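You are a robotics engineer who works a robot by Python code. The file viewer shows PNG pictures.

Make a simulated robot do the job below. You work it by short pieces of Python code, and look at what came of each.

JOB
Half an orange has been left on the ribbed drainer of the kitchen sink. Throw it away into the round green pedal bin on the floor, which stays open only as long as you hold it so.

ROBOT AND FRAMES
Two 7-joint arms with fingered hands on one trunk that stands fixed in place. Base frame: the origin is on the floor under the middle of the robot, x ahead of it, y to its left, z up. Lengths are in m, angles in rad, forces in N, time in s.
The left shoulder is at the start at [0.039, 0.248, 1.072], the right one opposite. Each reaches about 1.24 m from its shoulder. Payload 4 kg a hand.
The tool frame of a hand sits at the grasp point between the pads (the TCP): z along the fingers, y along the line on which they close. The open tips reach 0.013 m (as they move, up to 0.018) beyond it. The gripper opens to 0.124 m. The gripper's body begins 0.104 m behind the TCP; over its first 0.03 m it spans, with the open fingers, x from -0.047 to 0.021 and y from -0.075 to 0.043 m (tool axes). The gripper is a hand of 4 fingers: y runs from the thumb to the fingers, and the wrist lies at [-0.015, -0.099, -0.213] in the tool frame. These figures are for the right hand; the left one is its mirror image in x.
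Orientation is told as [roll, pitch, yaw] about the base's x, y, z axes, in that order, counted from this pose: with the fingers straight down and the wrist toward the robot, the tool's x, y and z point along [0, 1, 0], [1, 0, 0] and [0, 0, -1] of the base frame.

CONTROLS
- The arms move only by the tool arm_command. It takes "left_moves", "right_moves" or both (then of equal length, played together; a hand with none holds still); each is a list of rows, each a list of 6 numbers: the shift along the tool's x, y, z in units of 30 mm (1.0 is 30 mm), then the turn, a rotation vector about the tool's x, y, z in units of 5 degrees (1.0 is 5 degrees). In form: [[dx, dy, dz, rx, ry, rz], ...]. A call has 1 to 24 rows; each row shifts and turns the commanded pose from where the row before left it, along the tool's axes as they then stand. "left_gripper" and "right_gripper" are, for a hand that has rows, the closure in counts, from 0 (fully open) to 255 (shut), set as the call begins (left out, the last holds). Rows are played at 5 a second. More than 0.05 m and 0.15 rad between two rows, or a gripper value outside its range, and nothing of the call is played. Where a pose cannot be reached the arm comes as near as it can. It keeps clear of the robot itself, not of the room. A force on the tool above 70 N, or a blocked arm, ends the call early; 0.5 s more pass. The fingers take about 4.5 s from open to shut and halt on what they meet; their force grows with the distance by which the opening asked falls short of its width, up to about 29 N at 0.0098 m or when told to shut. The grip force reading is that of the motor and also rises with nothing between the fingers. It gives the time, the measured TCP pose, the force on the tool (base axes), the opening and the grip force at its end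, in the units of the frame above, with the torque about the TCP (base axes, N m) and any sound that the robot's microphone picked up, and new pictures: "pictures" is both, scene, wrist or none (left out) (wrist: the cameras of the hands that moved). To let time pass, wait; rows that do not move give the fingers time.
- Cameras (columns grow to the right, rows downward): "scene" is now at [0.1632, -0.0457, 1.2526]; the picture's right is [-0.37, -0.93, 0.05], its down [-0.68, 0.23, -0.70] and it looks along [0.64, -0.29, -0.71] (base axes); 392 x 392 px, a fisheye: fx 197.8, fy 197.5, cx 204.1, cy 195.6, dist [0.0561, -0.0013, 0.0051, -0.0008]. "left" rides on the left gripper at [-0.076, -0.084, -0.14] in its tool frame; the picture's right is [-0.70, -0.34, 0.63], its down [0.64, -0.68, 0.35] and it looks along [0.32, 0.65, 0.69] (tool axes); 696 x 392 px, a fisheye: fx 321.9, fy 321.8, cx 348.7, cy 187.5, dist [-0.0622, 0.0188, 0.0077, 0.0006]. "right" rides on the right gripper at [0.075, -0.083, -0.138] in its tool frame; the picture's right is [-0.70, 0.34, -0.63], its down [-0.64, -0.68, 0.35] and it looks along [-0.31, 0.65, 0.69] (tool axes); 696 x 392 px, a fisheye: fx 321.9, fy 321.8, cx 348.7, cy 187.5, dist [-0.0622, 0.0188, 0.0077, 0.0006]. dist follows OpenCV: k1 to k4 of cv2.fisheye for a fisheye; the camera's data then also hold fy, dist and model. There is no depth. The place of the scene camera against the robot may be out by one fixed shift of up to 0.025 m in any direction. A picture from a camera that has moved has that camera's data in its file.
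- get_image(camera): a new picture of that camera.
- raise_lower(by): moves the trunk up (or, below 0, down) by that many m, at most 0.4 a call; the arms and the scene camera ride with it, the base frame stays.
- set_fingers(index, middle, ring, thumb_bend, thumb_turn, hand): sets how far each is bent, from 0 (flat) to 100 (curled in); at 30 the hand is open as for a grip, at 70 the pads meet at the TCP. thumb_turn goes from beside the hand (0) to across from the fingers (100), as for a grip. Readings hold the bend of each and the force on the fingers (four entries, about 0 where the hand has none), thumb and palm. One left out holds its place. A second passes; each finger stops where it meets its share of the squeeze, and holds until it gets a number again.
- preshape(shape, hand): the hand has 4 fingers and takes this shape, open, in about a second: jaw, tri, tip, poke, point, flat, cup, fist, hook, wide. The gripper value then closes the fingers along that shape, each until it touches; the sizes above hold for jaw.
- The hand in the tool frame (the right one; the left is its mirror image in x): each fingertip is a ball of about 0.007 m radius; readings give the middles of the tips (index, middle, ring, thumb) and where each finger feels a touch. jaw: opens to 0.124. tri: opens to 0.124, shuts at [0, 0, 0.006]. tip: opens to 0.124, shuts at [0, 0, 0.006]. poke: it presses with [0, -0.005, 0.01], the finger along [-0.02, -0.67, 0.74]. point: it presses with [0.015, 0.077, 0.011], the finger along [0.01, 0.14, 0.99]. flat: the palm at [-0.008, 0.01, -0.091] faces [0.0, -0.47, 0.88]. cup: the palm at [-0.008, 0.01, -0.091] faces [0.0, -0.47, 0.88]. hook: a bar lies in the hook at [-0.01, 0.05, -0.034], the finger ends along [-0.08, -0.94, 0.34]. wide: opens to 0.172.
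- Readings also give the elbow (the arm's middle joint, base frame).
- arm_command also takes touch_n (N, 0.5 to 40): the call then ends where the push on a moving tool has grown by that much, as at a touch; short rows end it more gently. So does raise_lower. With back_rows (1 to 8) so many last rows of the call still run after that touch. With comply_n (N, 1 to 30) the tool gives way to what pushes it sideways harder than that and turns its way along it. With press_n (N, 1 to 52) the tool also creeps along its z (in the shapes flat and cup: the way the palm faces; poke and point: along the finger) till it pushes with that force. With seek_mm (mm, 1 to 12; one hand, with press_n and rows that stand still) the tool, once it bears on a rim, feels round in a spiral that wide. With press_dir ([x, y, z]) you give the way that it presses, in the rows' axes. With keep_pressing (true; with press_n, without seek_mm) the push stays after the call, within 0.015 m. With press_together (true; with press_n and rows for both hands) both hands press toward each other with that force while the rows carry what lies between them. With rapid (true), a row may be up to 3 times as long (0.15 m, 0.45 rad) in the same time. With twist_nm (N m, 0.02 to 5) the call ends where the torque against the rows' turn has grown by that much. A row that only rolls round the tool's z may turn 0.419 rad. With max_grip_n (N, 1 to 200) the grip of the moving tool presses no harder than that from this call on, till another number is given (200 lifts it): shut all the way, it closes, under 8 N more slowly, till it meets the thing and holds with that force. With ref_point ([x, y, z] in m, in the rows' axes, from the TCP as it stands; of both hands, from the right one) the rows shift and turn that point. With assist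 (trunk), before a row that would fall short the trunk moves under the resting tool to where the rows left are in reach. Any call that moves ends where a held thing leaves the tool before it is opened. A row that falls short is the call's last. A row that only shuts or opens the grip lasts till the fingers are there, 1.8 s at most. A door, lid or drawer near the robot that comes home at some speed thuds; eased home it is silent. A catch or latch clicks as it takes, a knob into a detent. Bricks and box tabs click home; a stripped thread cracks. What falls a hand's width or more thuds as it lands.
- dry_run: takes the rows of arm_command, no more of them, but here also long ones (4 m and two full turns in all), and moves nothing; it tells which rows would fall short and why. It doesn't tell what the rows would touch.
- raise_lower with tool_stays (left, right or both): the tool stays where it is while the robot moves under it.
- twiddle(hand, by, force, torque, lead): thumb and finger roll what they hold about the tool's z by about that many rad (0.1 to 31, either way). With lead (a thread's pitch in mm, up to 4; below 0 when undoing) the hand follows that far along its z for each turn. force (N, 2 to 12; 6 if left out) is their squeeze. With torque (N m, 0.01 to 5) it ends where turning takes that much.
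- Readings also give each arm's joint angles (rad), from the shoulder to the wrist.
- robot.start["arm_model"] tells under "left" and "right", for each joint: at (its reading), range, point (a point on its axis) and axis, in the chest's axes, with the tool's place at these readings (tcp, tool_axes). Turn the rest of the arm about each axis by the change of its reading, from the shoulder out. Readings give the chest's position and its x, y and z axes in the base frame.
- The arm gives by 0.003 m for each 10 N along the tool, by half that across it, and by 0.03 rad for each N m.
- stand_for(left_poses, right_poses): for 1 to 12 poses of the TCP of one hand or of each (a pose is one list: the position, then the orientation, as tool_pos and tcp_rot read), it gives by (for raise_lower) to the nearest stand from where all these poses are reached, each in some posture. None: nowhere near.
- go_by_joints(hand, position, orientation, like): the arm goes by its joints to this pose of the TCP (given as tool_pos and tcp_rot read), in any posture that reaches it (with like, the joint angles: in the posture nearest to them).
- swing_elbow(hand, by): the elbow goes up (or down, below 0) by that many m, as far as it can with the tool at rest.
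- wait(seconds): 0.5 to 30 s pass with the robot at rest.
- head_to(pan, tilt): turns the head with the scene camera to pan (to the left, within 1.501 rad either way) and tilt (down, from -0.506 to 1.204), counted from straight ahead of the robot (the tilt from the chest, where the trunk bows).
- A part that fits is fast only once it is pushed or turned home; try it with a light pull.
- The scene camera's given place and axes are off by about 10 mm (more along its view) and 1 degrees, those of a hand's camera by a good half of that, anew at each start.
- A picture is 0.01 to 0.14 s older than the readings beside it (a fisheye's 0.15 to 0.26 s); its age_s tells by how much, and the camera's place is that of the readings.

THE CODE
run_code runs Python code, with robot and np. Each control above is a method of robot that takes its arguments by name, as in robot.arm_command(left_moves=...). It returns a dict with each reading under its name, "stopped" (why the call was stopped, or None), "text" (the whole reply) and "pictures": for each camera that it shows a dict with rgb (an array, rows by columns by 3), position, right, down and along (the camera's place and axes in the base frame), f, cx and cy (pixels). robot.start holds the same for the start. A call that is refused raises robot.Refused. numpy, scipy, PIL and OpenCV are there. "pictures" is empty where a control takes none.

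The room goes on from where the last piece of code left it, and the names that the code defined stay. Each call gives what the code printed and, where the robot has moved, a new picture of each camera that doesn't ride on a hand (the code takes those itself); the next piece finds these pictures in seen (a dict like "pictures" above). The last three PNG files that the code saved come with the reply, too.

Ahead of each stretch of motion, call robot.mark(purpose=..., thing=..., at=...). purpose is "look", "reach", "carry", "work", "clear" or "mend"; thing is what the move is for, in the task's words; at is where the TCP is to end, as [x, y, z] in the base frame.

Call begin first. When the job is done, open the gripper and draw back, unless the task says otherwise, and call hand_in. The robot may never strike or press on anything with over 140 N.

Request:
begin()

```text
The code runs in /workdir/runs/start0.
time_s: 0.0
left_tool_pos: [0.8184, 0.1942, 1.1619]
left_tcp_rot: [0.002, 0.002, 0.0]
left_ft_force: [-0.9, 0.0, 0.2]
left_torque: [-0.04, 0.03, 0.02]
left_finger_gap: 0.1239
left_grip_force: 0.1
left_shape: jaw
left_bend: [30.0, 30.0, 30.0, 30.0, 98.0]
left_finger forces: [0.0, 0.1, 0.0, 0.0, 0.1, 0.0]
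left_fingertips: [[-0.0078, 0.0696, 0.0054], [0.0089, 0.0696, 0.0046], [0.0258, 0.0698, 0.0004], [-0.0001, -0.0693, 0.0012]]
left_joint angles: [1.623, 0.539, -0.773, 1.623, 0.935, -1.892, 0.721]
left_elbow: [0.4994, 0.4929, 1.057]
right_tool_pos: [0.5178, -0.3625, 1.1525]
right_tcp_rot: [0.0, 0.001, 0.002]
right_ft_force: [-0.1, -0.9, 1.0]
right_torque: [0.0, -0.01, 0.0]
right_finger_gap: 0.1238
right_grip_force: 0.0
right_shape: jaw
right_bend: [30.0, 30.0, 30.0, 30.0, 98.0]
right_finger forces: [0.1, 0.0, 0.0, 0.0, 0.1, 0.0]
right_fingertips: [[0.0082, 0.0692, 0.0049], [-0.0093, 0.0689, 0.0047], [-0.026, 0.0699, 0.0], [0.0002, -0.0688, 0.0009]]
right_joint angles: [1.452, 1.094, -0.464, 2.257, 1.426, -1.995, 0.913]
right_elbow: [0.2922, -0.704, 1.0376]
trunk travel left (down, up): [-0.234, 0.243]
chest position: [0.0071, -0.0011, 1.0762]
chest axes: [[0.9891, 0.0002, -0.1474], [0.0, 1.0, 0.0015], [0.1474, -0.0015, 0.9891]]
head pan, tilt: [-0.379, 0.656]
at 0 s; pictures: scene
```

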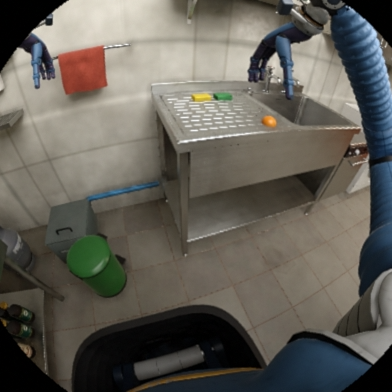

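```python
import cv2, json
from PIL import Image
print({k:(v if k not in('pictures',) else list(v.keys())) for k,v in robot.start.items() if k!='text'})
def save(p,name,scale=3,crop=None):
    im=p['rgb'] if isinstance(p,dict) else p
    if crop: im=im[crop[1]:crop[3],crop[0]:crop[2]]
    im=cv2.resize(np.ascontiguousarray(im),None,fx=scale,fy=scale,interpolation=cv2.INTER_CUBIC)
    Image.fromarray(im).save(name)
S0=robot.start['pictures']['scene']
print({k:v for k,v in S0.items() if k!='rgb'})
save(S0,'s.png',3)
L0=robot.get_image(camera='left');R0=robot.get_image(camera='right')
print(L0['text'])
L0=L0['pictures']['left'];R0=R0['pictures']['right']
save(L0,'l.png',2);save(R0,'r.png',2)
print({k:v for k,v in R0.items() if k!='rgb'})
print({k:v for k,v in L0.items() if k!='rgb'})
```

```text
{'stopped': None, 'time_s': 0.0, 'left_tool_pos': [0.8184, 0.1942, 1.1619], 'left_tcp_rot': [0.002, 0.002, 0.0], 'left_ft_force': [-0.9, 0.0, 0.2], 'left_torque': [-0.04, 0.03, 0.02], 'left_finger_gap': 0.1239, 'left_grip_force': 0.1, 'left_shape': 'jaw', 'left_bend': [30.0, 30.0, 30.0, 30.0, 98.0], 'left_finger forces': [0.0, 0.1, 0.0, 0.0, 0.1, 0.0], 'left_fingertips': [[-0.0078, 0.0696, 0.0054], [0.0089, 0.0696, 0.0046], [0.0258, 0.0698, 0.0004], [-0.0001, -0.0693, 0.0012]], 'left_joint angles': [1.623, 0.539, -0.773, 1.623, 0.935, -1.892, 0.721], 'left_elbow': [0.4994, 0.4929, 1.057], 'right_tool_pos': [0.5178, -0.3625, 1.1525], 'right_tcp_rot': [0.0, 0.001, 0.002], 'right_ft_force': [-0.1, -0.9, 1.0], 'right_torque': [0.0, -0.01, 0.0], 'right_finger_gap': 0.1238, 'right_grip_force': 0.0, 'right_shape': 'jaw', 'right_bend': [30.0, 30.0, 30.0, 30.0, 98.0], 'right_finger forces': [0.1, 0.0, 0.0, 0.0, 0.1, 0.0], 'right_fingertips': [[0.0082, 0.0692, 0.0049], [-0.0093, 0.0689, 0.0047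], [-0.026, 0.0699, 0.0], [0.0002, -0.0688, 0.0009]], 'right_joint angles': [1.452, 1.094, -0.464, 2.257, 1.426, -1.995, 0.913], 'right_elbow': [0.2922, -0.704, 1.0376], 'trunk travel left (down, up)': [-0.234, 0.243], 'chest position': [0.0071, -0.0011, 1.0762], 'chest axes': [[0.9891, 0.0002, -0.1474], [0.0, 1.0, 0.0015], [0.1474, -0.0015, 0.9891]], 'head pan, tilt': [-0.379, 0.656], 'pictures': ['scene', 'right', 'left'], 'arm_model': {'left': {'at': [1.62228, 0.53966, -0.7737, 1.62351, 0.93532, -1.89141, 0.7203], 'range': [[-1.15192, 2.96706], [-0.40143, 2.56563], [-2.56563, 2.56563], [0.03491, 2.51327], [-2.86234, 2.86234], [-2.00713, 2.00713], [-3.00197, 3.00197]], 'point': [[0.0341, 0.1644, 0.0011], [0.0341, 0.2497, 0.001], [0.1678, 0.3298, 0.0085], [0.4912, 0.4949, 0.0528], [0.5649, 0.4166, 0.1684], [0.6538, 0.2127, 0.4073], [0.6931, 0.2126, 0.3689]], 'axis': [[-0.0002, -1.0, 0.0015], [-0.0568, 0.0015, 0.9984], [-0.8566, -0.5137, -0.0479], [0.4064, -0.6148, -0.6759], [-0.2722, 0.6247, -0.7319], [-0.4607, -0.7524, -0.4708], [-0.716, 0.0015, 0.6981]], 'slides': [False, False, False, False, False, False, False], 'tcp': [0.784, 0.1973, 0.2116], 'tool_axes': [[0.0003, 1.0, -0.0018], [0.9884, 0.0, 0.1516], [0.1516, -0.0019, -0.9884]]}, 'right': {'at': [1.45246, 1.0945, -0.46356, 2.25706, 1.42611, -1.99491, 0.91263], 'range': [[-1.15192, 2.96706], [-0.40143, 2.56563], [-2.56563, 2.56563], [0.03491, 2.51327], [-2.86234, 2.86234], [-2.00713, 2.00713], [-3.00197, 3.00197]], 'point': [[0.034, -0.1611, 0.0016], [0.034, -0.2464, 0.0018], [0.105, -0.3851, -0.0061], [0.2889, -0.7011, 0.0064], [0.3279, -0.6105, 0.1297], [0.3589, -0.3745, 0.3531], [0.3982, -0.3746, 0.3147]], 'axis': [[-0.0002, -1.0, 0.0015], [-0.1127, -0.0015, -0.9936], [0.4554, -0.8889, -0.0503], [-0.7395, -0.4091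, 0.5345], [0.0949, 0.7228, 0.6845], [0.5528, -0.6102, 0.5675], [0.7155, -0.0016, -0.6986]], 'slides': [False, False, False, False, False, False, False], 'tcp': [0.489, -0.36, 0.1573], 'tool_axes': [[-0.0002, 1.0, -0.0025], [0.9885, 0.0006, 0.151], [0.151, -0.0024, -0.9885]]}}}
{'position': array([ 0.1632, -0.0457,  1.2526]), 'right': array([-0.3664, -0.9289,  0.0532]), 'down': array([-0.6779,  0.2273, -0.6991]), 'along': array([ 0.6373, -0.2922, -0.713 ]), 'f': 197.8, 'cx': 204.1, 'cy': 195.6, 'fy': 197.5, 'dist': array([ 0.0561, -0.0013,  0.0051, -0.0008]), 'model': 'fisheye', 'age_s': 0.203}
taken
{'position': array([ 0.4364, -0.2878,  1.291 ]), 'right': array([ 0.3384, -0.6966,  0.6326]), 'down': array([-0.682 , -0.6447, -0.3453]), 'along': array([ 0.6484, -0.3146, -0.6933]), 'f': 321.9, 'cx': 348.7, 'cy': 187.5, 'fy': 321.8, 'dist': array([-0.0622,  0.0188,  0.0077,  0.0006]), 'model': 'fisheye', 'age_s': 0.234}
{'position': array([0.7341, 0.1172, 1.3021]), 'right': array([-0.3376, -0.6952, -0.6346]), 'down': array([-0.6812,  0.6457, -0.3449]), 'along': array([ 0.6495,  0.3159, -0.6916]), 'f': 321.9, 'cx': 348.7, 'cy': 187.5, 'fy': 321.8, 'dist': array([-0.0622,  0.0188,  0.0077,  0.0006]), 'model': 'fisheye', 'age_s': 0.219}
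at 0 s; pictures: s.png, l.png, r.png
```

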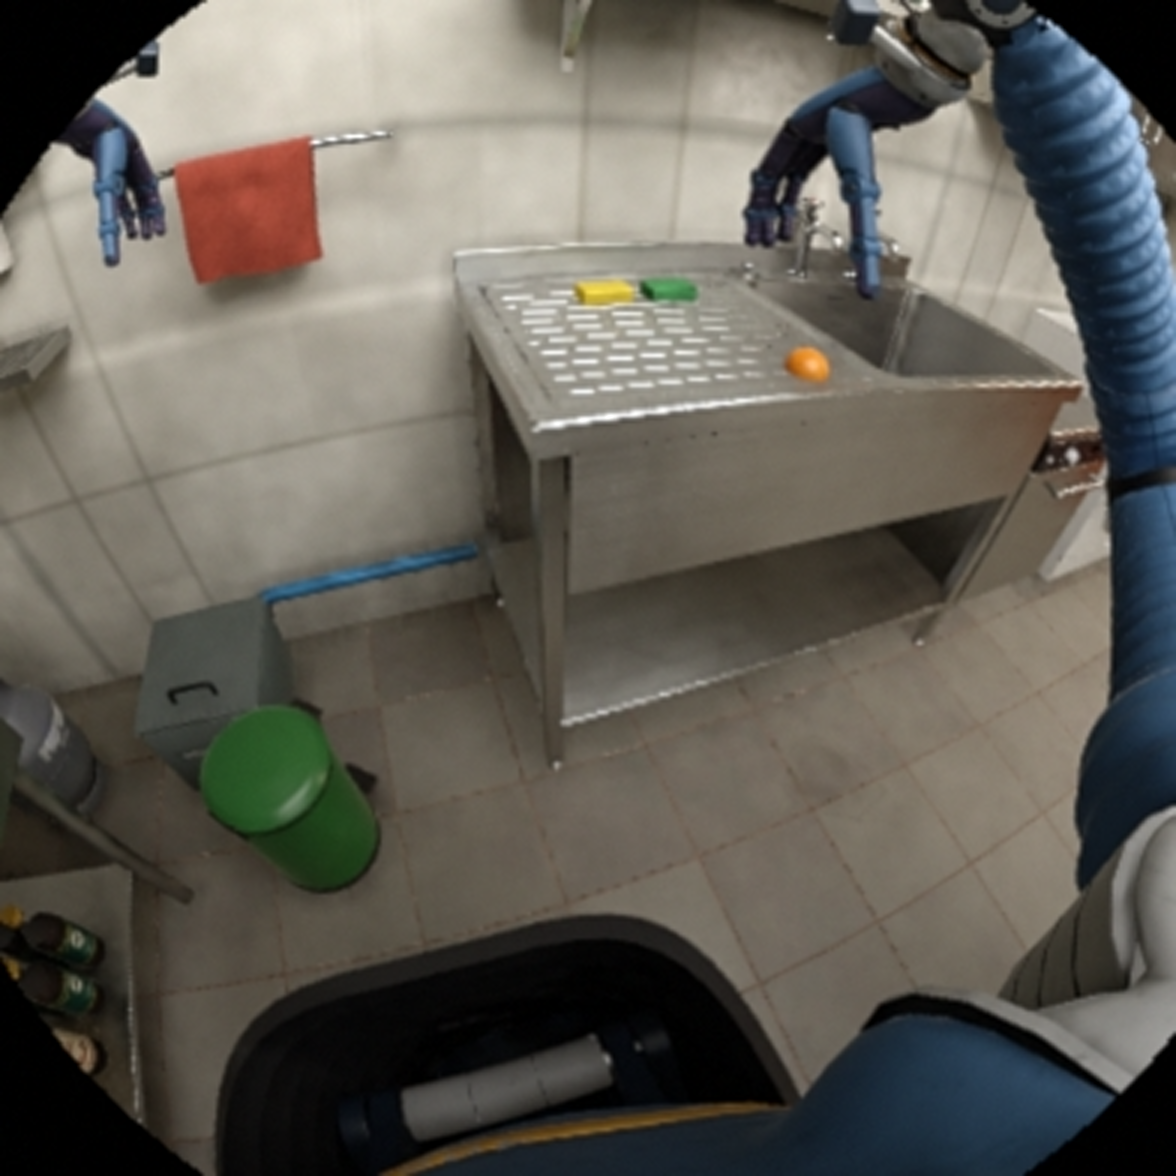

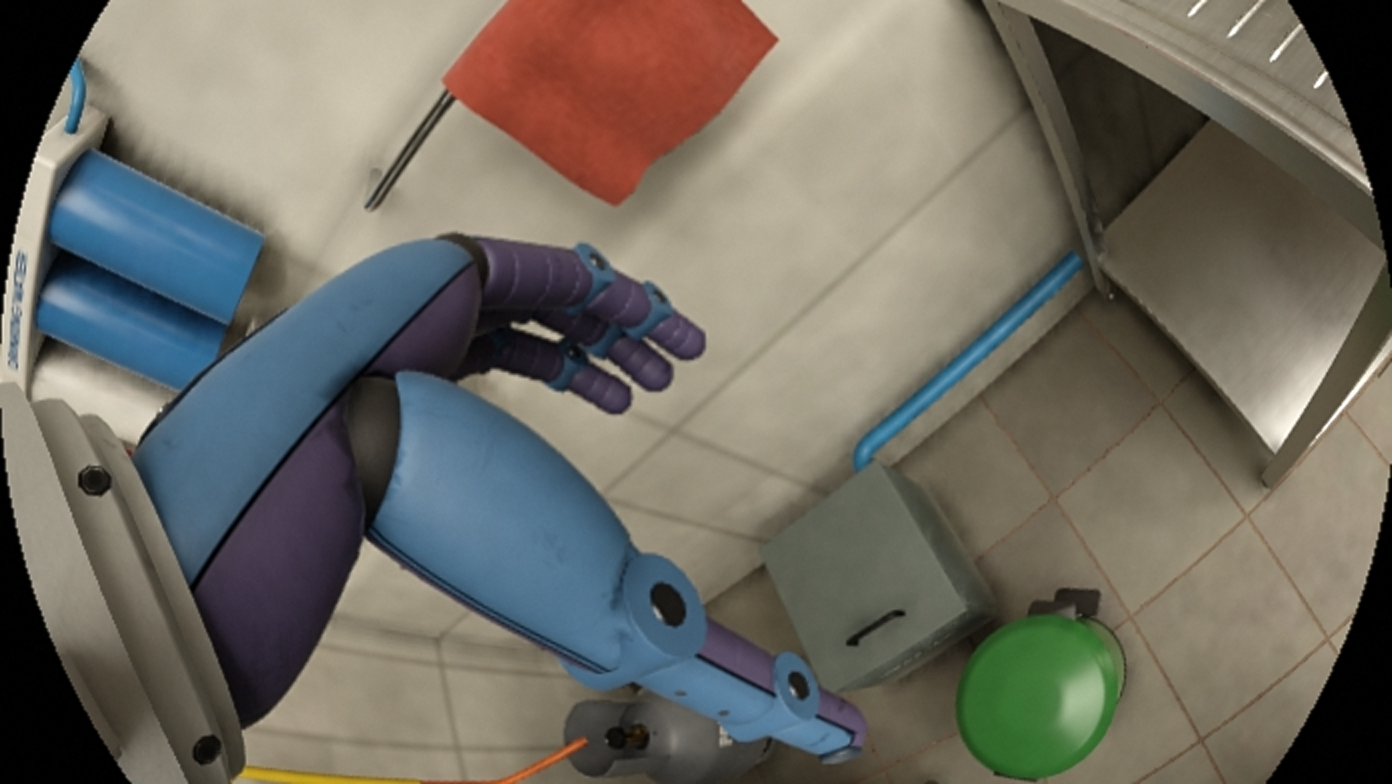

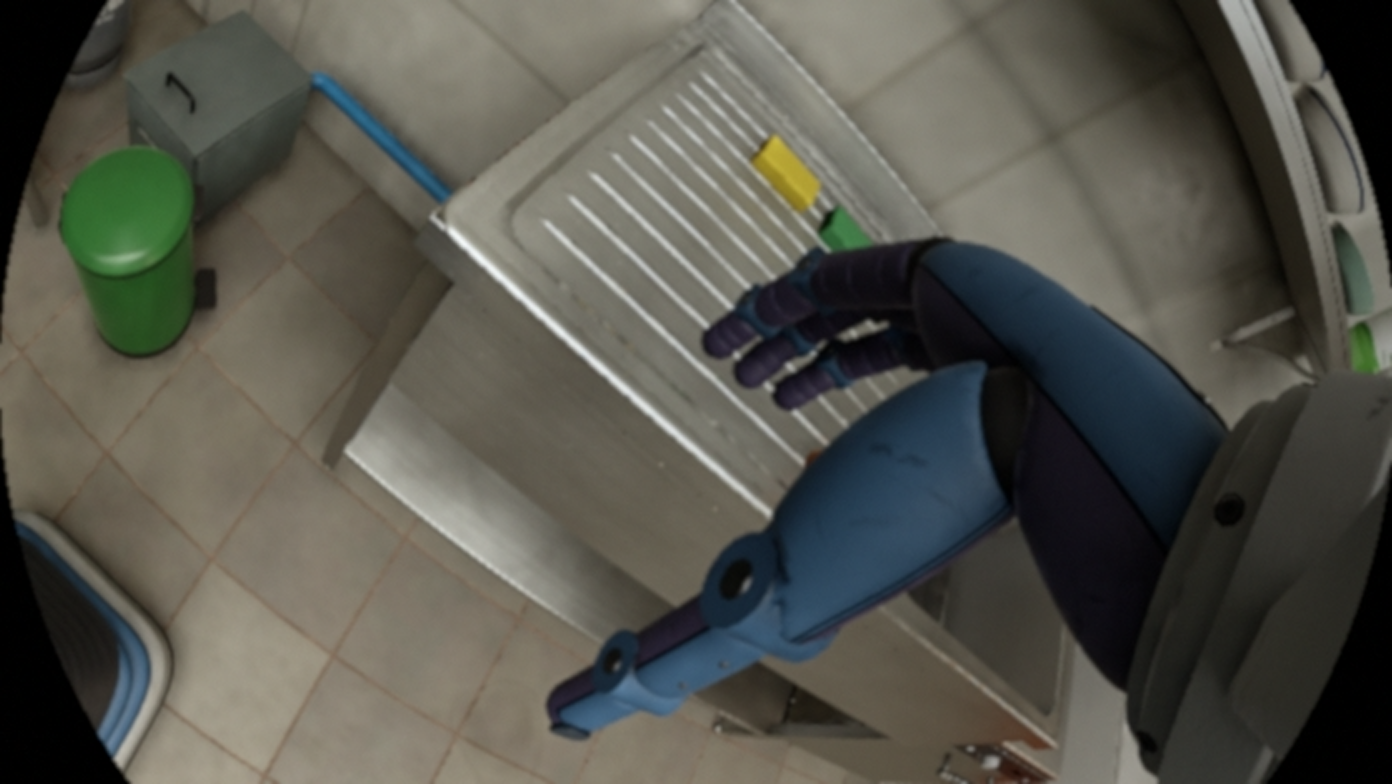

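```python
def ray(p,u,v):
    K=np.array([[p['f'],0,p['cx']],[0,p.get('fy',p['f']),p['cy']],[0,0,1]])
    xd=(u-p['cx'])/p['f']; yd=(v-p['cy'])/p.get('fy',p['f'])
    td=np.hypot(xd,yd); k=p['dist']; t=td
    for _ in range(30):
        f=t*(1+k[0]*t**2+k[1]*t**4+k[2]*t**6+k[3]*t**8)-td
        df=1+3*k[0]*t**2+5*k[1]*t**4+7*k[2]*t**6+9*k[3]*t**8
        t-=f/df
    s=np.sin(t)/max(td,1e-9)
    d=xd*s*np.array(p['right'])+yd*s*np.array(p['down'])+np.cos(t)*np.array(p['along'])
    return np.array(p['position'],float),d/np.linalg.norm(d)
def proj(p,X):
    X=np.atleast_2d(X)-p['position']
    x=X@p['right'];y=X@p['down'];z=X@p['along']
    r=np.hypot(x,y);t=np.arctan2(r,z);k=p['dist']
    td=t*(1+k[0]*t**2+k[1]*t**4+k[2]*t**6+k[3]*t**8)
    return np.stack([p['cx']+p['f']*td*x/np.maximum(r,1e-9),p['cy']+p['fy']*td*y/np.maximum(r,1e-9)],1)
def onz(p,u,v,z):
    o,d=ray(p,u,v); return o+d*(z-o[2])/d[2]
def tri(obs):
    A=np.zeros((3,3));b=np.zeros(3);rs=[ray(*o) for o in obs]
    for o,d in rs:
        M=np.eye(3)-np.outer(d,d);A+=M;b+=M@o
    X=np.linalg.solve(A,b)
    return X.round(4),[round(float(np.linalg.norm(np.cross(X-o,d))),4) for o,d in rs]
def crop(p,name,box,scale=8,step=10,pts=None):
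    im=p['rgb'][box[1]:box[3],box[0]:box[2]]
    im=cv2.resize(np.ascontiguousarray(im),None,fx=scale,fy=scale,interpolation=cv2.INTER_CUBIC)
    for u in range((box[0]//step+1)*step,box[2],step):
        x=int((u-box[0]+0.5)*scale); cv2.line(im,(x,0),(x,8),(255,255,0),1); cv2.putText(im,str(u),(x-12,22),0,0.4,(255,255,0),1)
    for v in range((box[1]//step+1)*step,box[3],step):
        y=int((v-box[1]+0.5)*scale); cv2.line(im,(0,y),(8,y),(255,255,0),1); cv2.putText(im,str(v),(10,y+4),0,0.4,(255,255,0),1)
    if pts is not None:
        for u,v in proj(p,np.array(pts)):
            cv2.circle(im,(int((u-box[0]+.5)*scale),int((v-box[1]+.5)*scale)),2,(255,0,0),-1)
    Image.fromarray(im).save(name)
crop(S0,'s.png',(40,195,150,305),9)
crop(L0,'l.png',(460,275,590,392),8)
crop(R0,'r.png',(10,60,140,190),8)
```

```text
at 0 s; pictures: s.png, l.png, r.png
```

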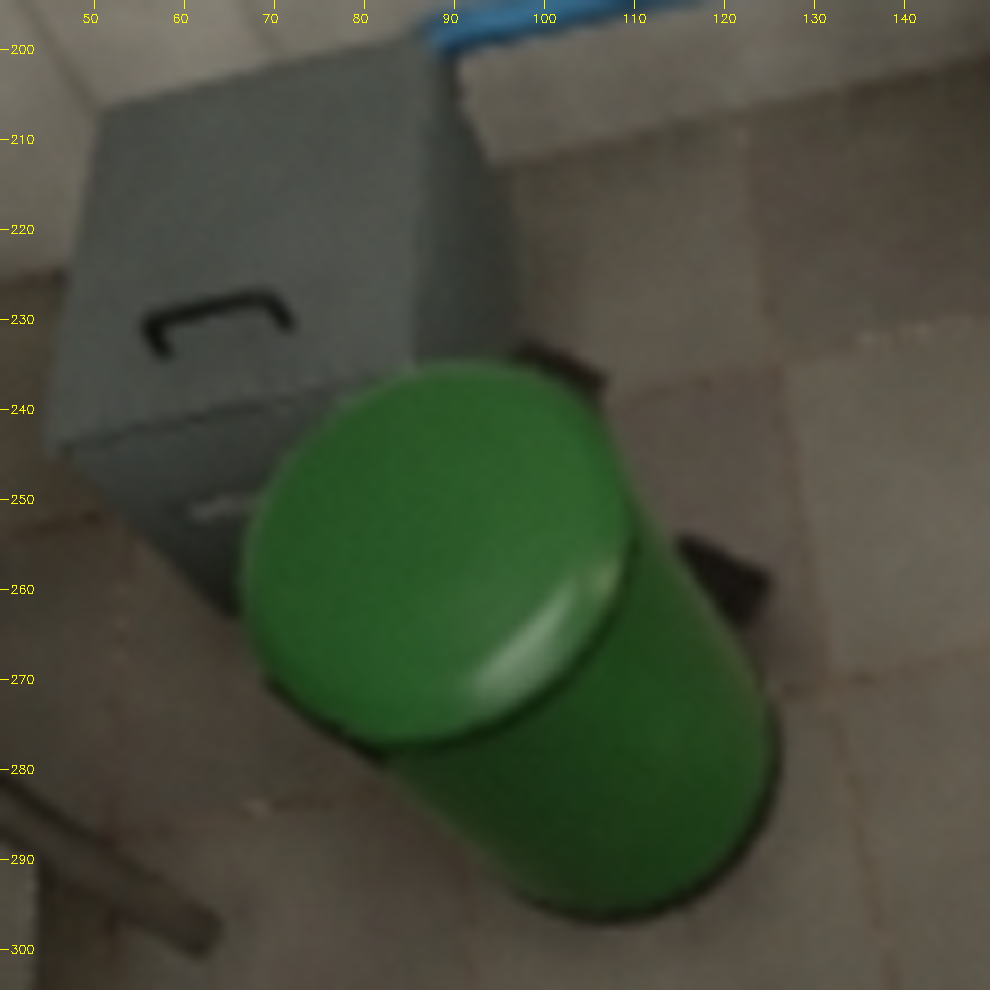

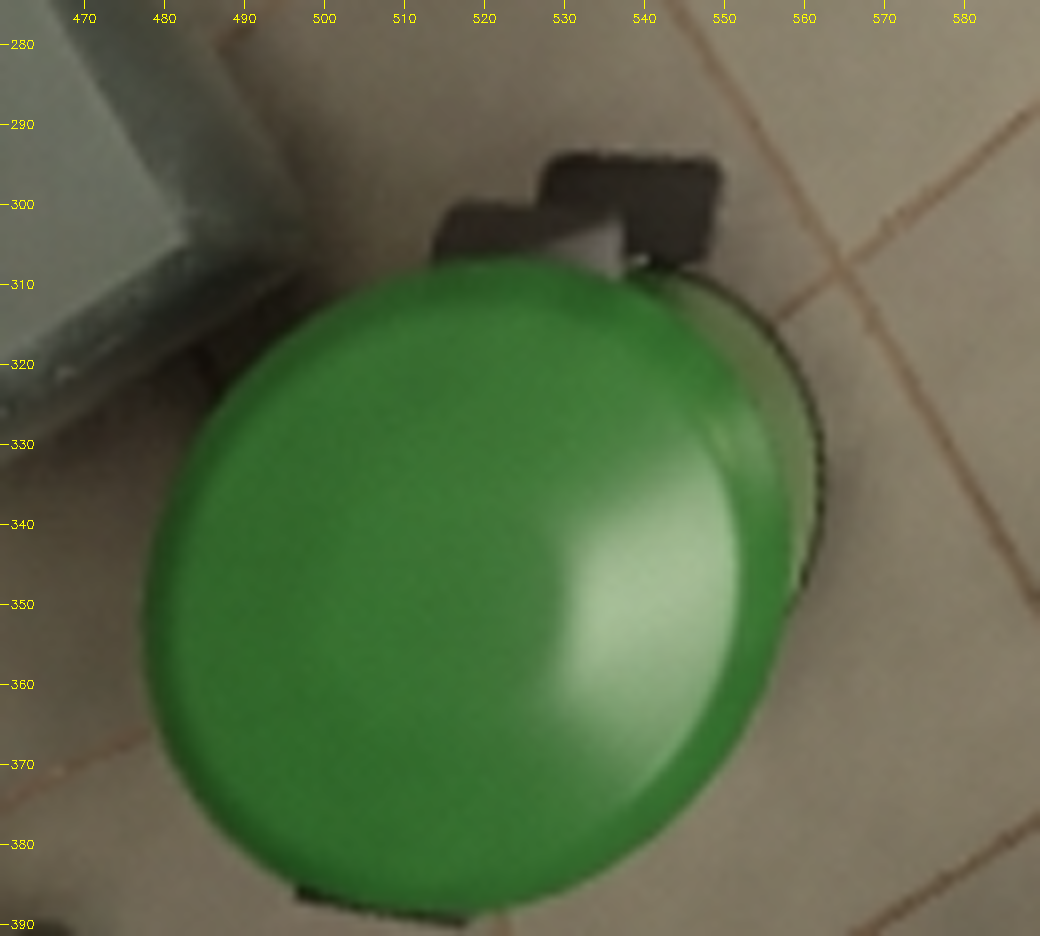

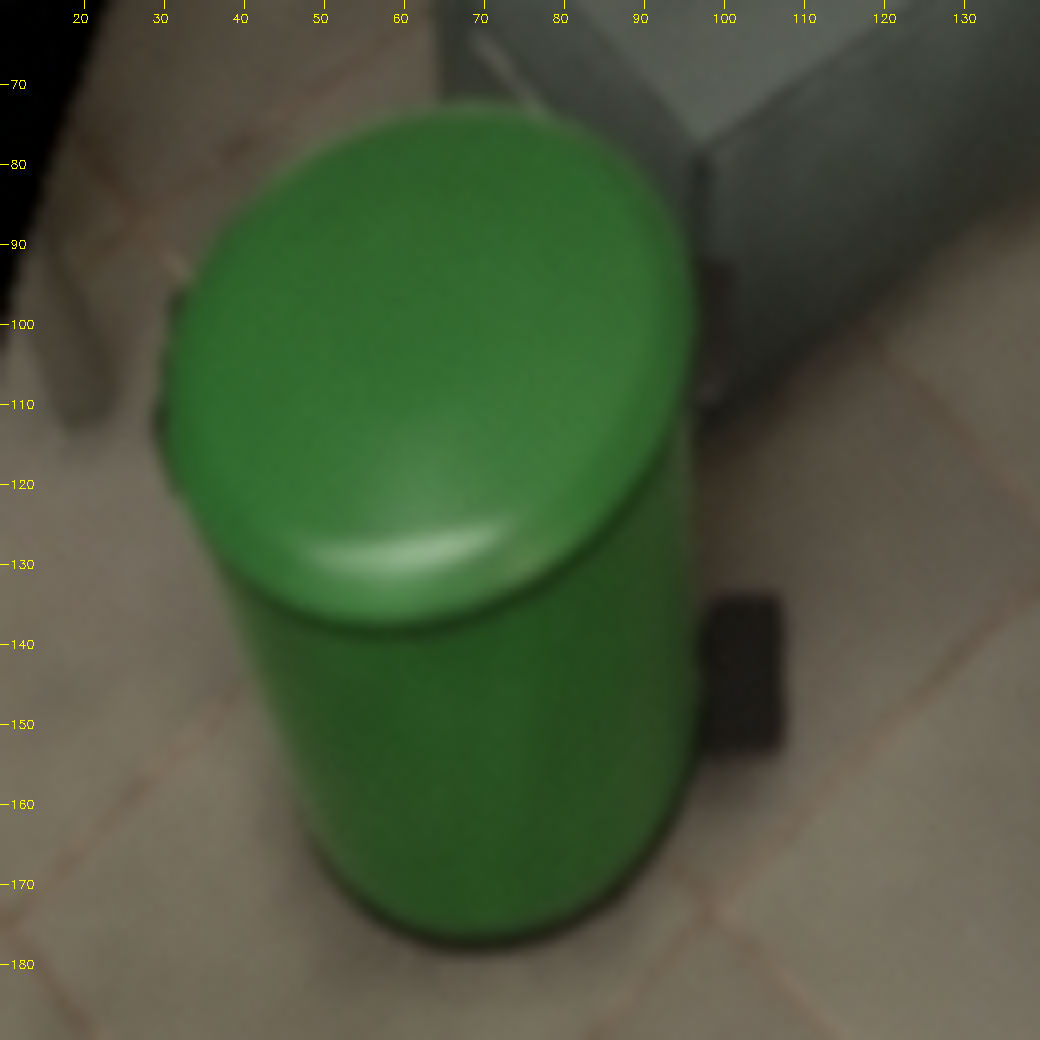

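```python
print('pedal far-left corner',tri([(S0,116.5,254),(L0,528,293.7),(R0,107,133.7)]))
print('pedal other corner',tri([(S0,125.3,258.5),(L0,549.7,294.3),(R0,107.8,153.5)]))
print('tab c1',tri([(S0,98,232.5),(L0,515.5,299.7),(R0,101.5,92)]))
print('tab c2',tri([(S0,107,236.3),(L0,537.5,301.5),(R0,100.5,109.5)]))
print('hinge 1',tri([(S0,68.8,270.5),(L0,496.3,386.7),(R0,31.5,96)]))
print('hinge 2',tri([(S0,81.5,279.5),(L0,517.7,390.3),(R0,28.8,113)]))
print('tile',tri([(S0,132,270.5),(L0,564.5,307.7),(R0,98,173.3)]))
print('box corner',tri([(S0,85.7,235),(L0,483,304.5),(R0,97,78)]))
for p,uv in [(S0,(132,270.5)),(L0,(564.5,307.7)),(R0,(98,173.3))]: print(onz(p,*uv,0))
crop(S0,'s.png',(140,70,300,160),7)
crop(R0,'r.png',(200,0,480,290),4,step=20)
```

```text
pedal far-left corner (array([0.8847, 0.222 , 0.0833]), [0.0085, 0.0036, 0.0071])
pedal other corner (array([0.8289, 0.1579, 0.0884]), [0.0169, 0.0054, 0.0124])
tab c1 (array([0.8575, 0.2365, 0.3831]), [0.0132, 0.0046, 0.0107])
tab c2 (array([0.8129, 0.185 , 0.387 ]), [0.014, 0.0044, 0.0125])
hinge 1 (array([0.6627, 0.4038, 0.3877]), [0.0143, 0.0042, 0.0128])
hinge 2 (array([0.6183, 0.3575, 0.3685]), [0.0043, 0.0049, 0.0086])
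tile (array([0.751 , 0.1381, 0.0528]), [0.0138, 0.0045, 0.0102])
box corner (array([0.9166, 0.3399, 0.3122]), [0.013, 0.0038, 0.0105])
[0.78053716 0.16064972 0.        ]
[0.74894494 0.13522993 0.        ]
[0.76431461 0.14508198 0.        ]
at 0 s; pictures: s.png, r.png
```

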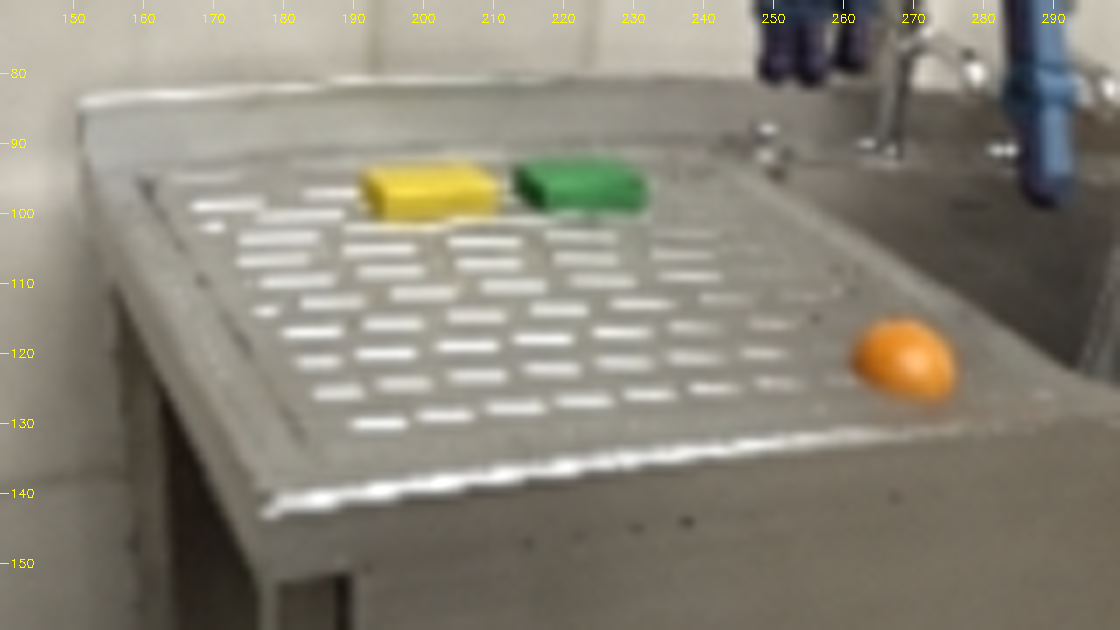

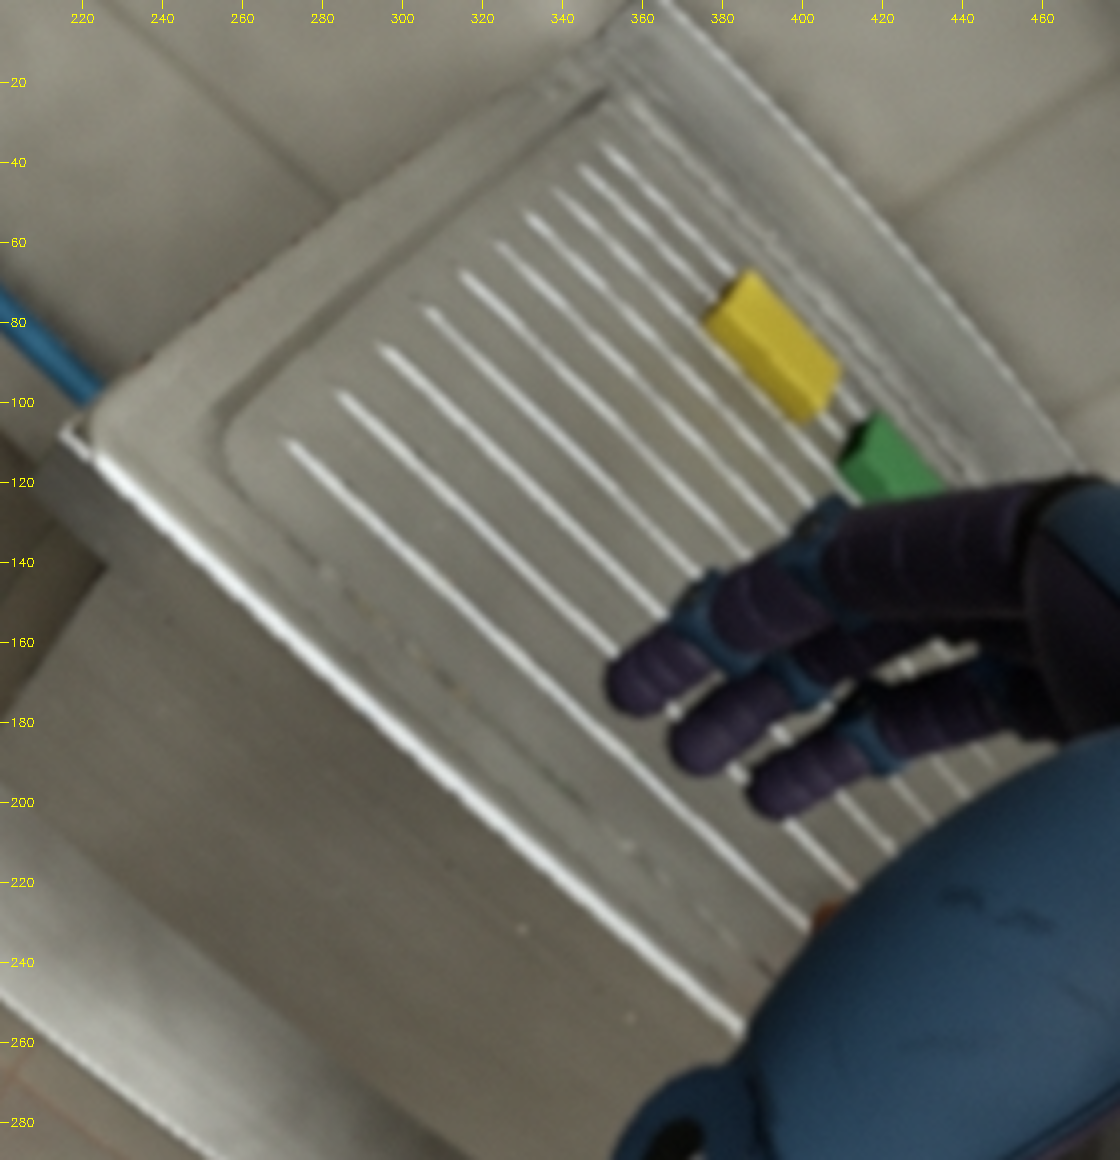

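```python
def ortho(p,z,xr,yr,res,name=None,gain=1.0,step=0.1):
    xs=np.arange(xr[1],xr[0],-res); ys=np.arange(yr[1],yr[0],-res)
    Y,X=np.meshgrid(ys,xs); P=np.stack([X.ravel(),Y.ravel(),np.full(X.size,z)],1)
    uv=proj(p,P).astype(np.float32)
    im=cv2.remap(p['rgb'],uv[:,0].reshape(X.shape),uv[:,1].reshape(X.shape),cv2.INTER_CUBIC)
    im=np.clip(im*gain,0,255).astype(np.uint8)
    if name:
        im=im.copy()
        for x in np.arange(np.ceil(xr[0]/step)*step,xr[1],step):
            r=int((xr[1]-x)/res); cv2.line(im,(0,r),(8,r),(255,255,0),1);cv2.putText(im,'%.2f'%x,(10,r+4),0,0.4,(255,255,0),1)
        for y in np.arange(np.ceil(yr[0]/step)*step,yr[1],step):
            c=int((yr[1]-y)/res); cv2.line(im,(c,0),(c,8),(255,255,0),1);cv2.putText(im,'%.2f'%y,(c-14,22),0,0.4,(255,255,0),1)
        Image.fromarray(im).save(name)
    return im
for p,n in[(S0,'s.png'),(L0,'l.png'),(R0,'r.png')]: ortho(p,0,(0.1,1.5),(-0.8,1.0),0.002,n,1.5)
```

```text
at 0 s; pictures: s.png, l.png, r.png
```

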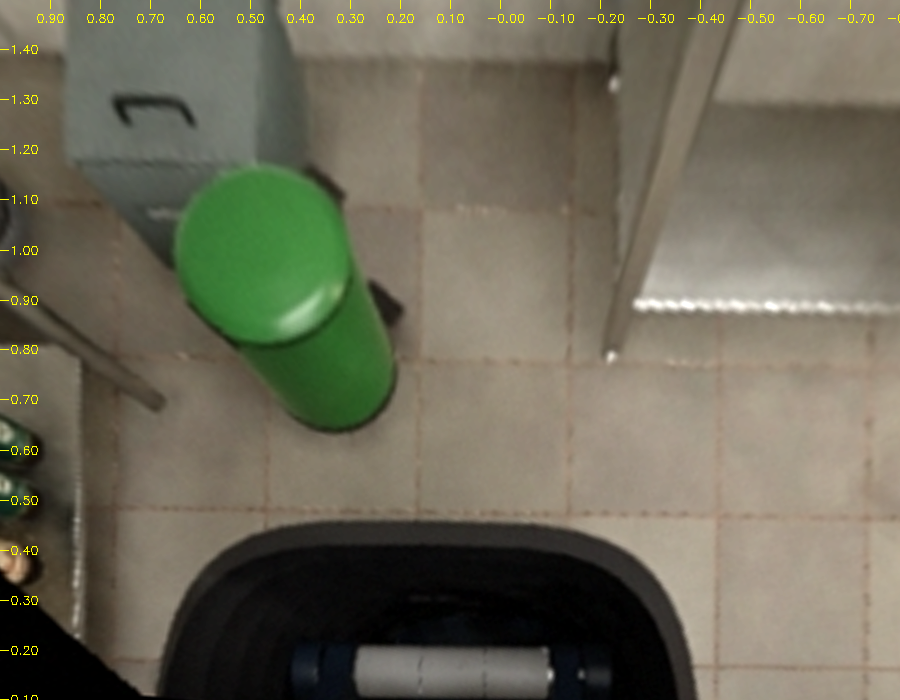

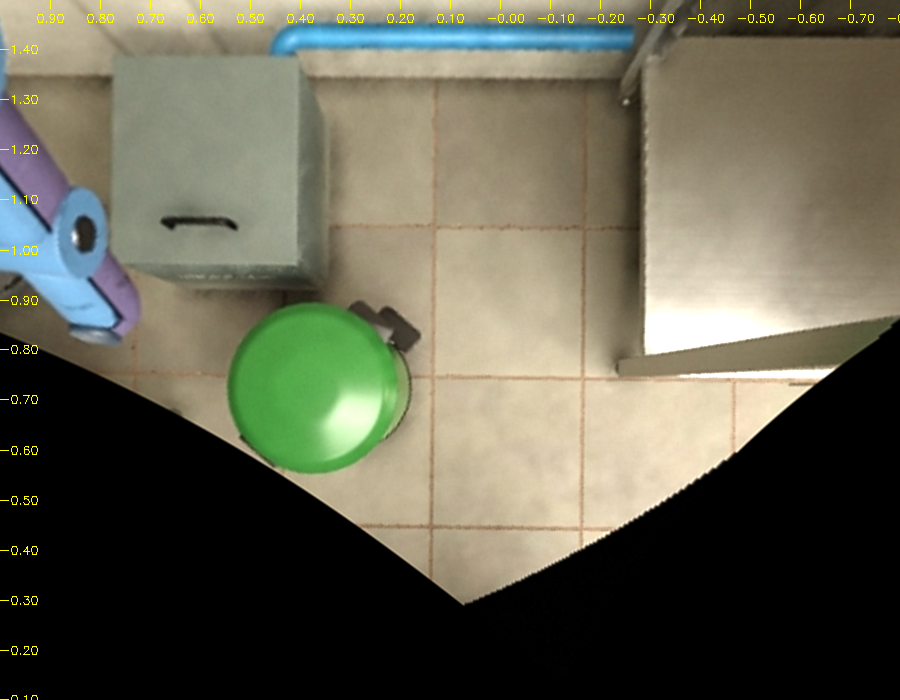

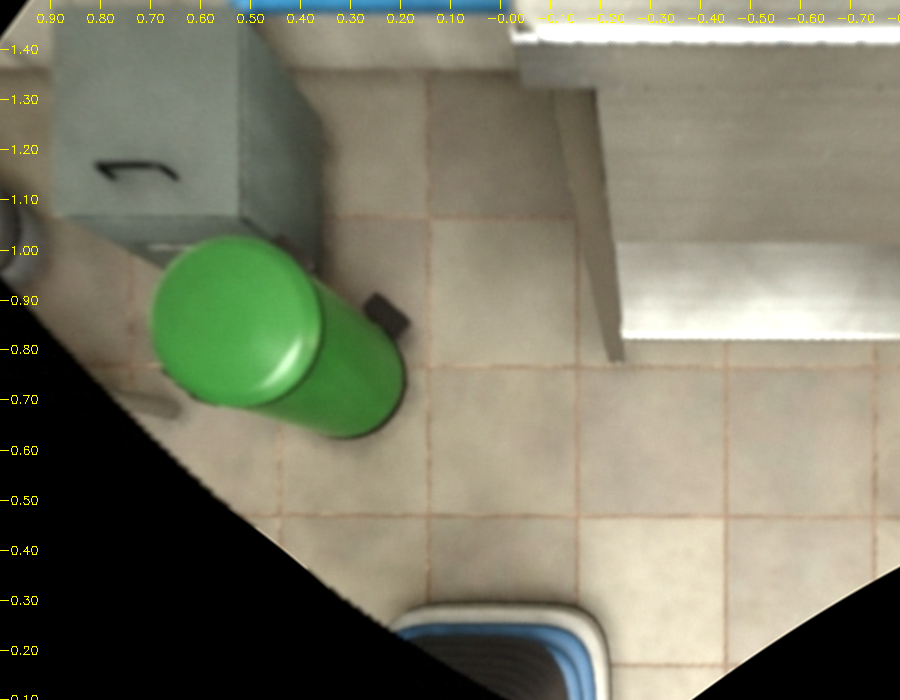

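```python
from scipy.optimize import least_squares
from scipy.spatial.transform import Rotation as Rot
R_0=np.array([[0,1,0],[1,0,0],[0,0,-1.]]).T
def Rt(rpy): return Rot.from_euler('xyz',rpy).as_matrix()@R_0
def rpy(R): return Rot.from_matrix(R@R_0.T).as_euler('xyz')
def corr(p,c):
    A=np.stack([p['right'],p['down'],p['along']],1)
    q=dict(p); B=A@Rot.from_rotvec(c[3:]).as_matrix()
    q['position']=p['position']+A@c[:3]; q['right'],q['down'],q['along']=B.T
    return q
cams=[S0,L0,R0]
T=[[(420,360,0,0),(570,363,0,-1),(719,365,0,-2),(869,368,0,-3),(418,512,-1,0),(568,514,-1,-1),(718,516,-1,-2),(867,517,-1,-3),(267,510,-1,1),(421,208,1,0),(571,210,1,-1),(117,508,-1,2),(716,666,-2,-2),(866,668,-2,-3)],
[(433,376,0,0),(583,378,0,-1),(431,527,-1,0),(582,528,-1,-1),(435,227,1,0),(584,228,1,-1),(135,374,0,2)],
[(429,367,0,0),(578,367,0,-1),(726,368,0,-2),(875,368,0,-3),(429,515,-1,0),(578,516,-1,-1),(726,517,-1,-2),(875,518,-1,-3),(280,514,-1,1),(429,217,1,0),(726,665,-2,-2)]]
Tuv=[proj(cams[k],np.array([[1.5-r*.002,1-c*.002,0] for c,r,i,j in T[k]])) for k in range(3)]
G={'ped1':[(0,116.5,254),(1,527.5,293.5),(2,107,133.7)],'ped2':[(0,125.3,258.5),(1,549.9,294.3),(2,107.8,153.5)],
'tab1':[(0,98,232.5),(1,515.5,299.7),(2,101.5,92)],'tab2':[(0,107,236.3),(1,537.5,301.0)],
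'box':[(0,85.7,235),(1,483,304.5),(2,97,78)],'boxb':[(0,86.5,198.5),(1,438,229.5),(2,122.5,6)],
'yel':[(0,200.8,96.8),(2,393,86)],'rib1':[(0,189.5,130.3),(2,271.5,109.5)],'sinkc':[(0,177,142.5),(2,215,108)],'drc':[(0,160.3,95.5),(2,351.5,21.5)]}
st=robot.start
def tipsW(st,h): return np.array(st[h+'_tool_pos'])+np.array(st[h+'_fingertips'])@Rt(st[h+'_tcp_rot']).T
def res(x):
    cs=[corr(cams[k],x[6*k:6*k+6]) for k in range(3)]; x0,y0,a,s=x[18:22]; r=[]
    for k in range(3):
        P=np.array([[x0+s*(i*np.cos(a)-j*np.sin(a)),y0+s*(i*np.sin(a)+j*np.cos(a)),0] for c,rr,i,j in T[k]])
        r+=list(((proj(cs[k],P)-Tuv[k])/0.4).ravel())
        sp,sr=(0.012,0.012) if k==0 else (0.004,0.007)
        r+=list(x[6*k:6*k+3]/sp)+list(x[6*k+3:6*k+6]/sr)
    for n,(key,ob) in enumerate(G.items()):
        for k,u,v in ob: r+=list((proj(cs[k],x[22+3*n:25+3*n])[0]-[u,v])/0.8)
    r+=list(((proj(cs[2],tipsW(st,'right')[:3])-[[358.5,170.5],[374,185],[393,197]])/1.5).ravel())
    r+=list(((proj(cs[1],tipsW(st,'left')[:3])-[[343.5,171],[327,186.5],[307.5,198.5]])/1.5).ravel())
    r+=list(((proj(cs[0],tipsW(st,'right'))-[[250.5,79],[255.5,79],[261,77.5],[289,96]])/1).ravel())
    return np.array(r)
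x0=np.r_[np.zeros(18),0.76,0.14,0,0.3,np.concatenate([tri([(cams[k],u,v) for k,u,v in ob])[0] for ob in G.values()])]
print(proj(R0,tipsW(st,'right')),proj(L0,tipsW(st,'left')),proj(S0,tipsW(st,'right')),proj(S0,tipsW(st,'left')))
sol=least_squares(res,x0,loss='soft_l1'); x=sol.x
np.set_printoptions(precision=4,suppress=True,linewidth=150)
print(x[:18].reshape(3,6),x[18:22],np.sqrt(np.mean(sol.fun**2)),sol.fun[-20:])
for n,k in enumerate(G): print(k,x[22+3*n:25+3*n])
CC={'scene':x[:6].copy(),'left':x[6:12].copy(),'right':x[12:18].copy()}
Sc,Lc,Rc=[corr(cams[k],x[6*k:6*k+6]) for k in range(3)]
print('orange',tri([(Sc,262,120),(Rc,404,226)]))
for z in(0.82,0.84,0.86,0.88): print(onz(Sc,268.8,122,z))
```

```text
[[358.17585564 172.20793833]
 [375.5298002  188.97064543]
 [396.15752842 200.85037561]
 [280.96789513 373.60775111]] [[337.76414952 173.25178479]
 [320.87114814 188.38158954]
 [301.23910552 201.27100716]
 [413.47407539 370.94985951]] [[254.79054074  81.24151388]
 [260.50420111  81.45049166]
 [265.79804936  79.89056824]
 [295.69963155  98.6529851 ]] [[51.74368512 79.45217552]
 [46.9829341  80.51932995]
 [41.95520511 80.63602817]
 [35.44184145 89.55639567]]
[[ 0.0129  0.0062 -0.0021 -0.0034  0.0024 -0.0076]
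 [-0.0022  0.002   0.0013  0.0015 -0.0093  0.0008]
 [ 0.0009  0.0006 -0.0098 -0.0069 -0.0024  0.0017]] [ 0.7563  0.1453 -0.0083  0.2993] 3.994919478880135 [-0.8259 -0.5026 -0.0251  0.5253  0.5509  0.1226  0.2203 -0.1401 -0.1526 -0.2792 -0.3734  0.4113 -0.6141 -0.0587  0.1812  0.1835  0.0594  0.1639
  0.5411 -0.2497]
ped1 [0.8981 0.2373 0.0299]
ped2 [0.8372 0.1661 0.0375]
tab1 [0.8653 0.247  0.3507]
tab2 [0.819  0.1941 0.3585]
box [0.9281 0.3561 0.2727]
boxb [1.1007 0.2876 0.5767]
yel [ 1.1478 -0.4465  0.9131]
rib1 [ 0.8129 -0.2747  0.8959]
sinkc [ 0.734  -0.2055  0.896 ]
drc [ 1.2641 -0.2486  0.9034]
orange (array([ 0.8035, -0.6015,  0.9169]), [0.0024, 0.0024])
[ 0.9611 -0.7901  0.82  ]
[ 0.9236 -0.756   0.84  ]
[ 0.886  -0.7219  0.86  ]
[ 0.8485 -0.6877  0.88  ]
at 0 s; pictures: none, as the robot has not moved
```

```python
G['boxb']=[(0,86.5,198.5),(1,438,229.5),(2,155.5,39.5)]
x0=np.r_[np.zeros(18),0.76,0.14,0,0.3,np.concatenate([tri([(cams[k],u,v) for k,u,v in ob])[0] for ob in G.values()])]
sol=least_squares(res,x0,loss='soft_l1'); x=sol.x
print(x[:18].reshape(3,6),x[18:22],np.sqrt(np.mean(sol.fun**2)))
for n,k in enumerate(G): print(k,x[22+3*n:25+3*n])
CC={'scene':x[:6].copy(),'left':x[6:12].copy(),'right':x[12:18].copy()}
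Sc,Lc,Rc=[corr(cams[k],x[6*k:6*k+6]) for k in range(3)]
for z in(0.895,0.91): print(onz(Sc,268.8,121,z),onz(Sc,261.5,121,z),onz(Sc,276.3,124,z))
def row(z,g=1.6,xr=(0.55,1.0),yr=(0.08,0.5)):
    ims=[]
    for p in (Sc,Lc,Rc):
        ims.append(ortho(p,z,xr,yr,0.001,'t.png',g,0.05))
    return np.hstack(ims)
a=row(0.355);b=row(0.03)
Image.fromarray(np.vstack([a,b])).save('a.png')
Image.fromarray(np.hstack([ortho(p,0.895,(0.65,1.35),(-0.9,-0.15),0.001,'t.png',1.1,0.05) for p in (Sc,Rc)])).save('b.png')
import os; os.remove('t.png')
```

```text
[[ 0.0132  0.0062 -0.0024 -0.0038  0.0019 -0.0089]
 [-0.0021  0.0016  0.0009 -0.     -0.0095  0.0006]
 [ 0.0006  0.001  -0.0118 -0.0058 -0.0021  0.0005]] [ 0.755   0.1456 -0.0069  0.2994] 0.4917233260484267
ped1 [0.8967 0.2378 0.0301]
ped2 [0.8359 0.1666 0.0376]
tab1 [0.864  0.2474 0.3511]
tab2 [0.8181 0.1943 0.3578]
box [0.9266 0.3566 0.273 ]
boxb [1.2584 0.3591 0.2655]
yel [ 1.1509 -0.4462  0.9123]
rib1 [ 0.8124 -0.2738  0.8961]
sinkc [ 0.7329 -0.2047  0.8966]
drc [ 1.2652 -0.2471  0.9034]
[ 0.8304 -0.6691  0.895 ] [ 0.8345 -0.6287  0.895 ] [ 0.7968 -0.689   0.895 ]
[ 0.8019 -0.6432  0.91  ] [ 0.8057 -0.6046  0.91  ] [ 0.7696 -0.6623  0.91  ]
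at 0 s; pictures: a.png, b.png
```

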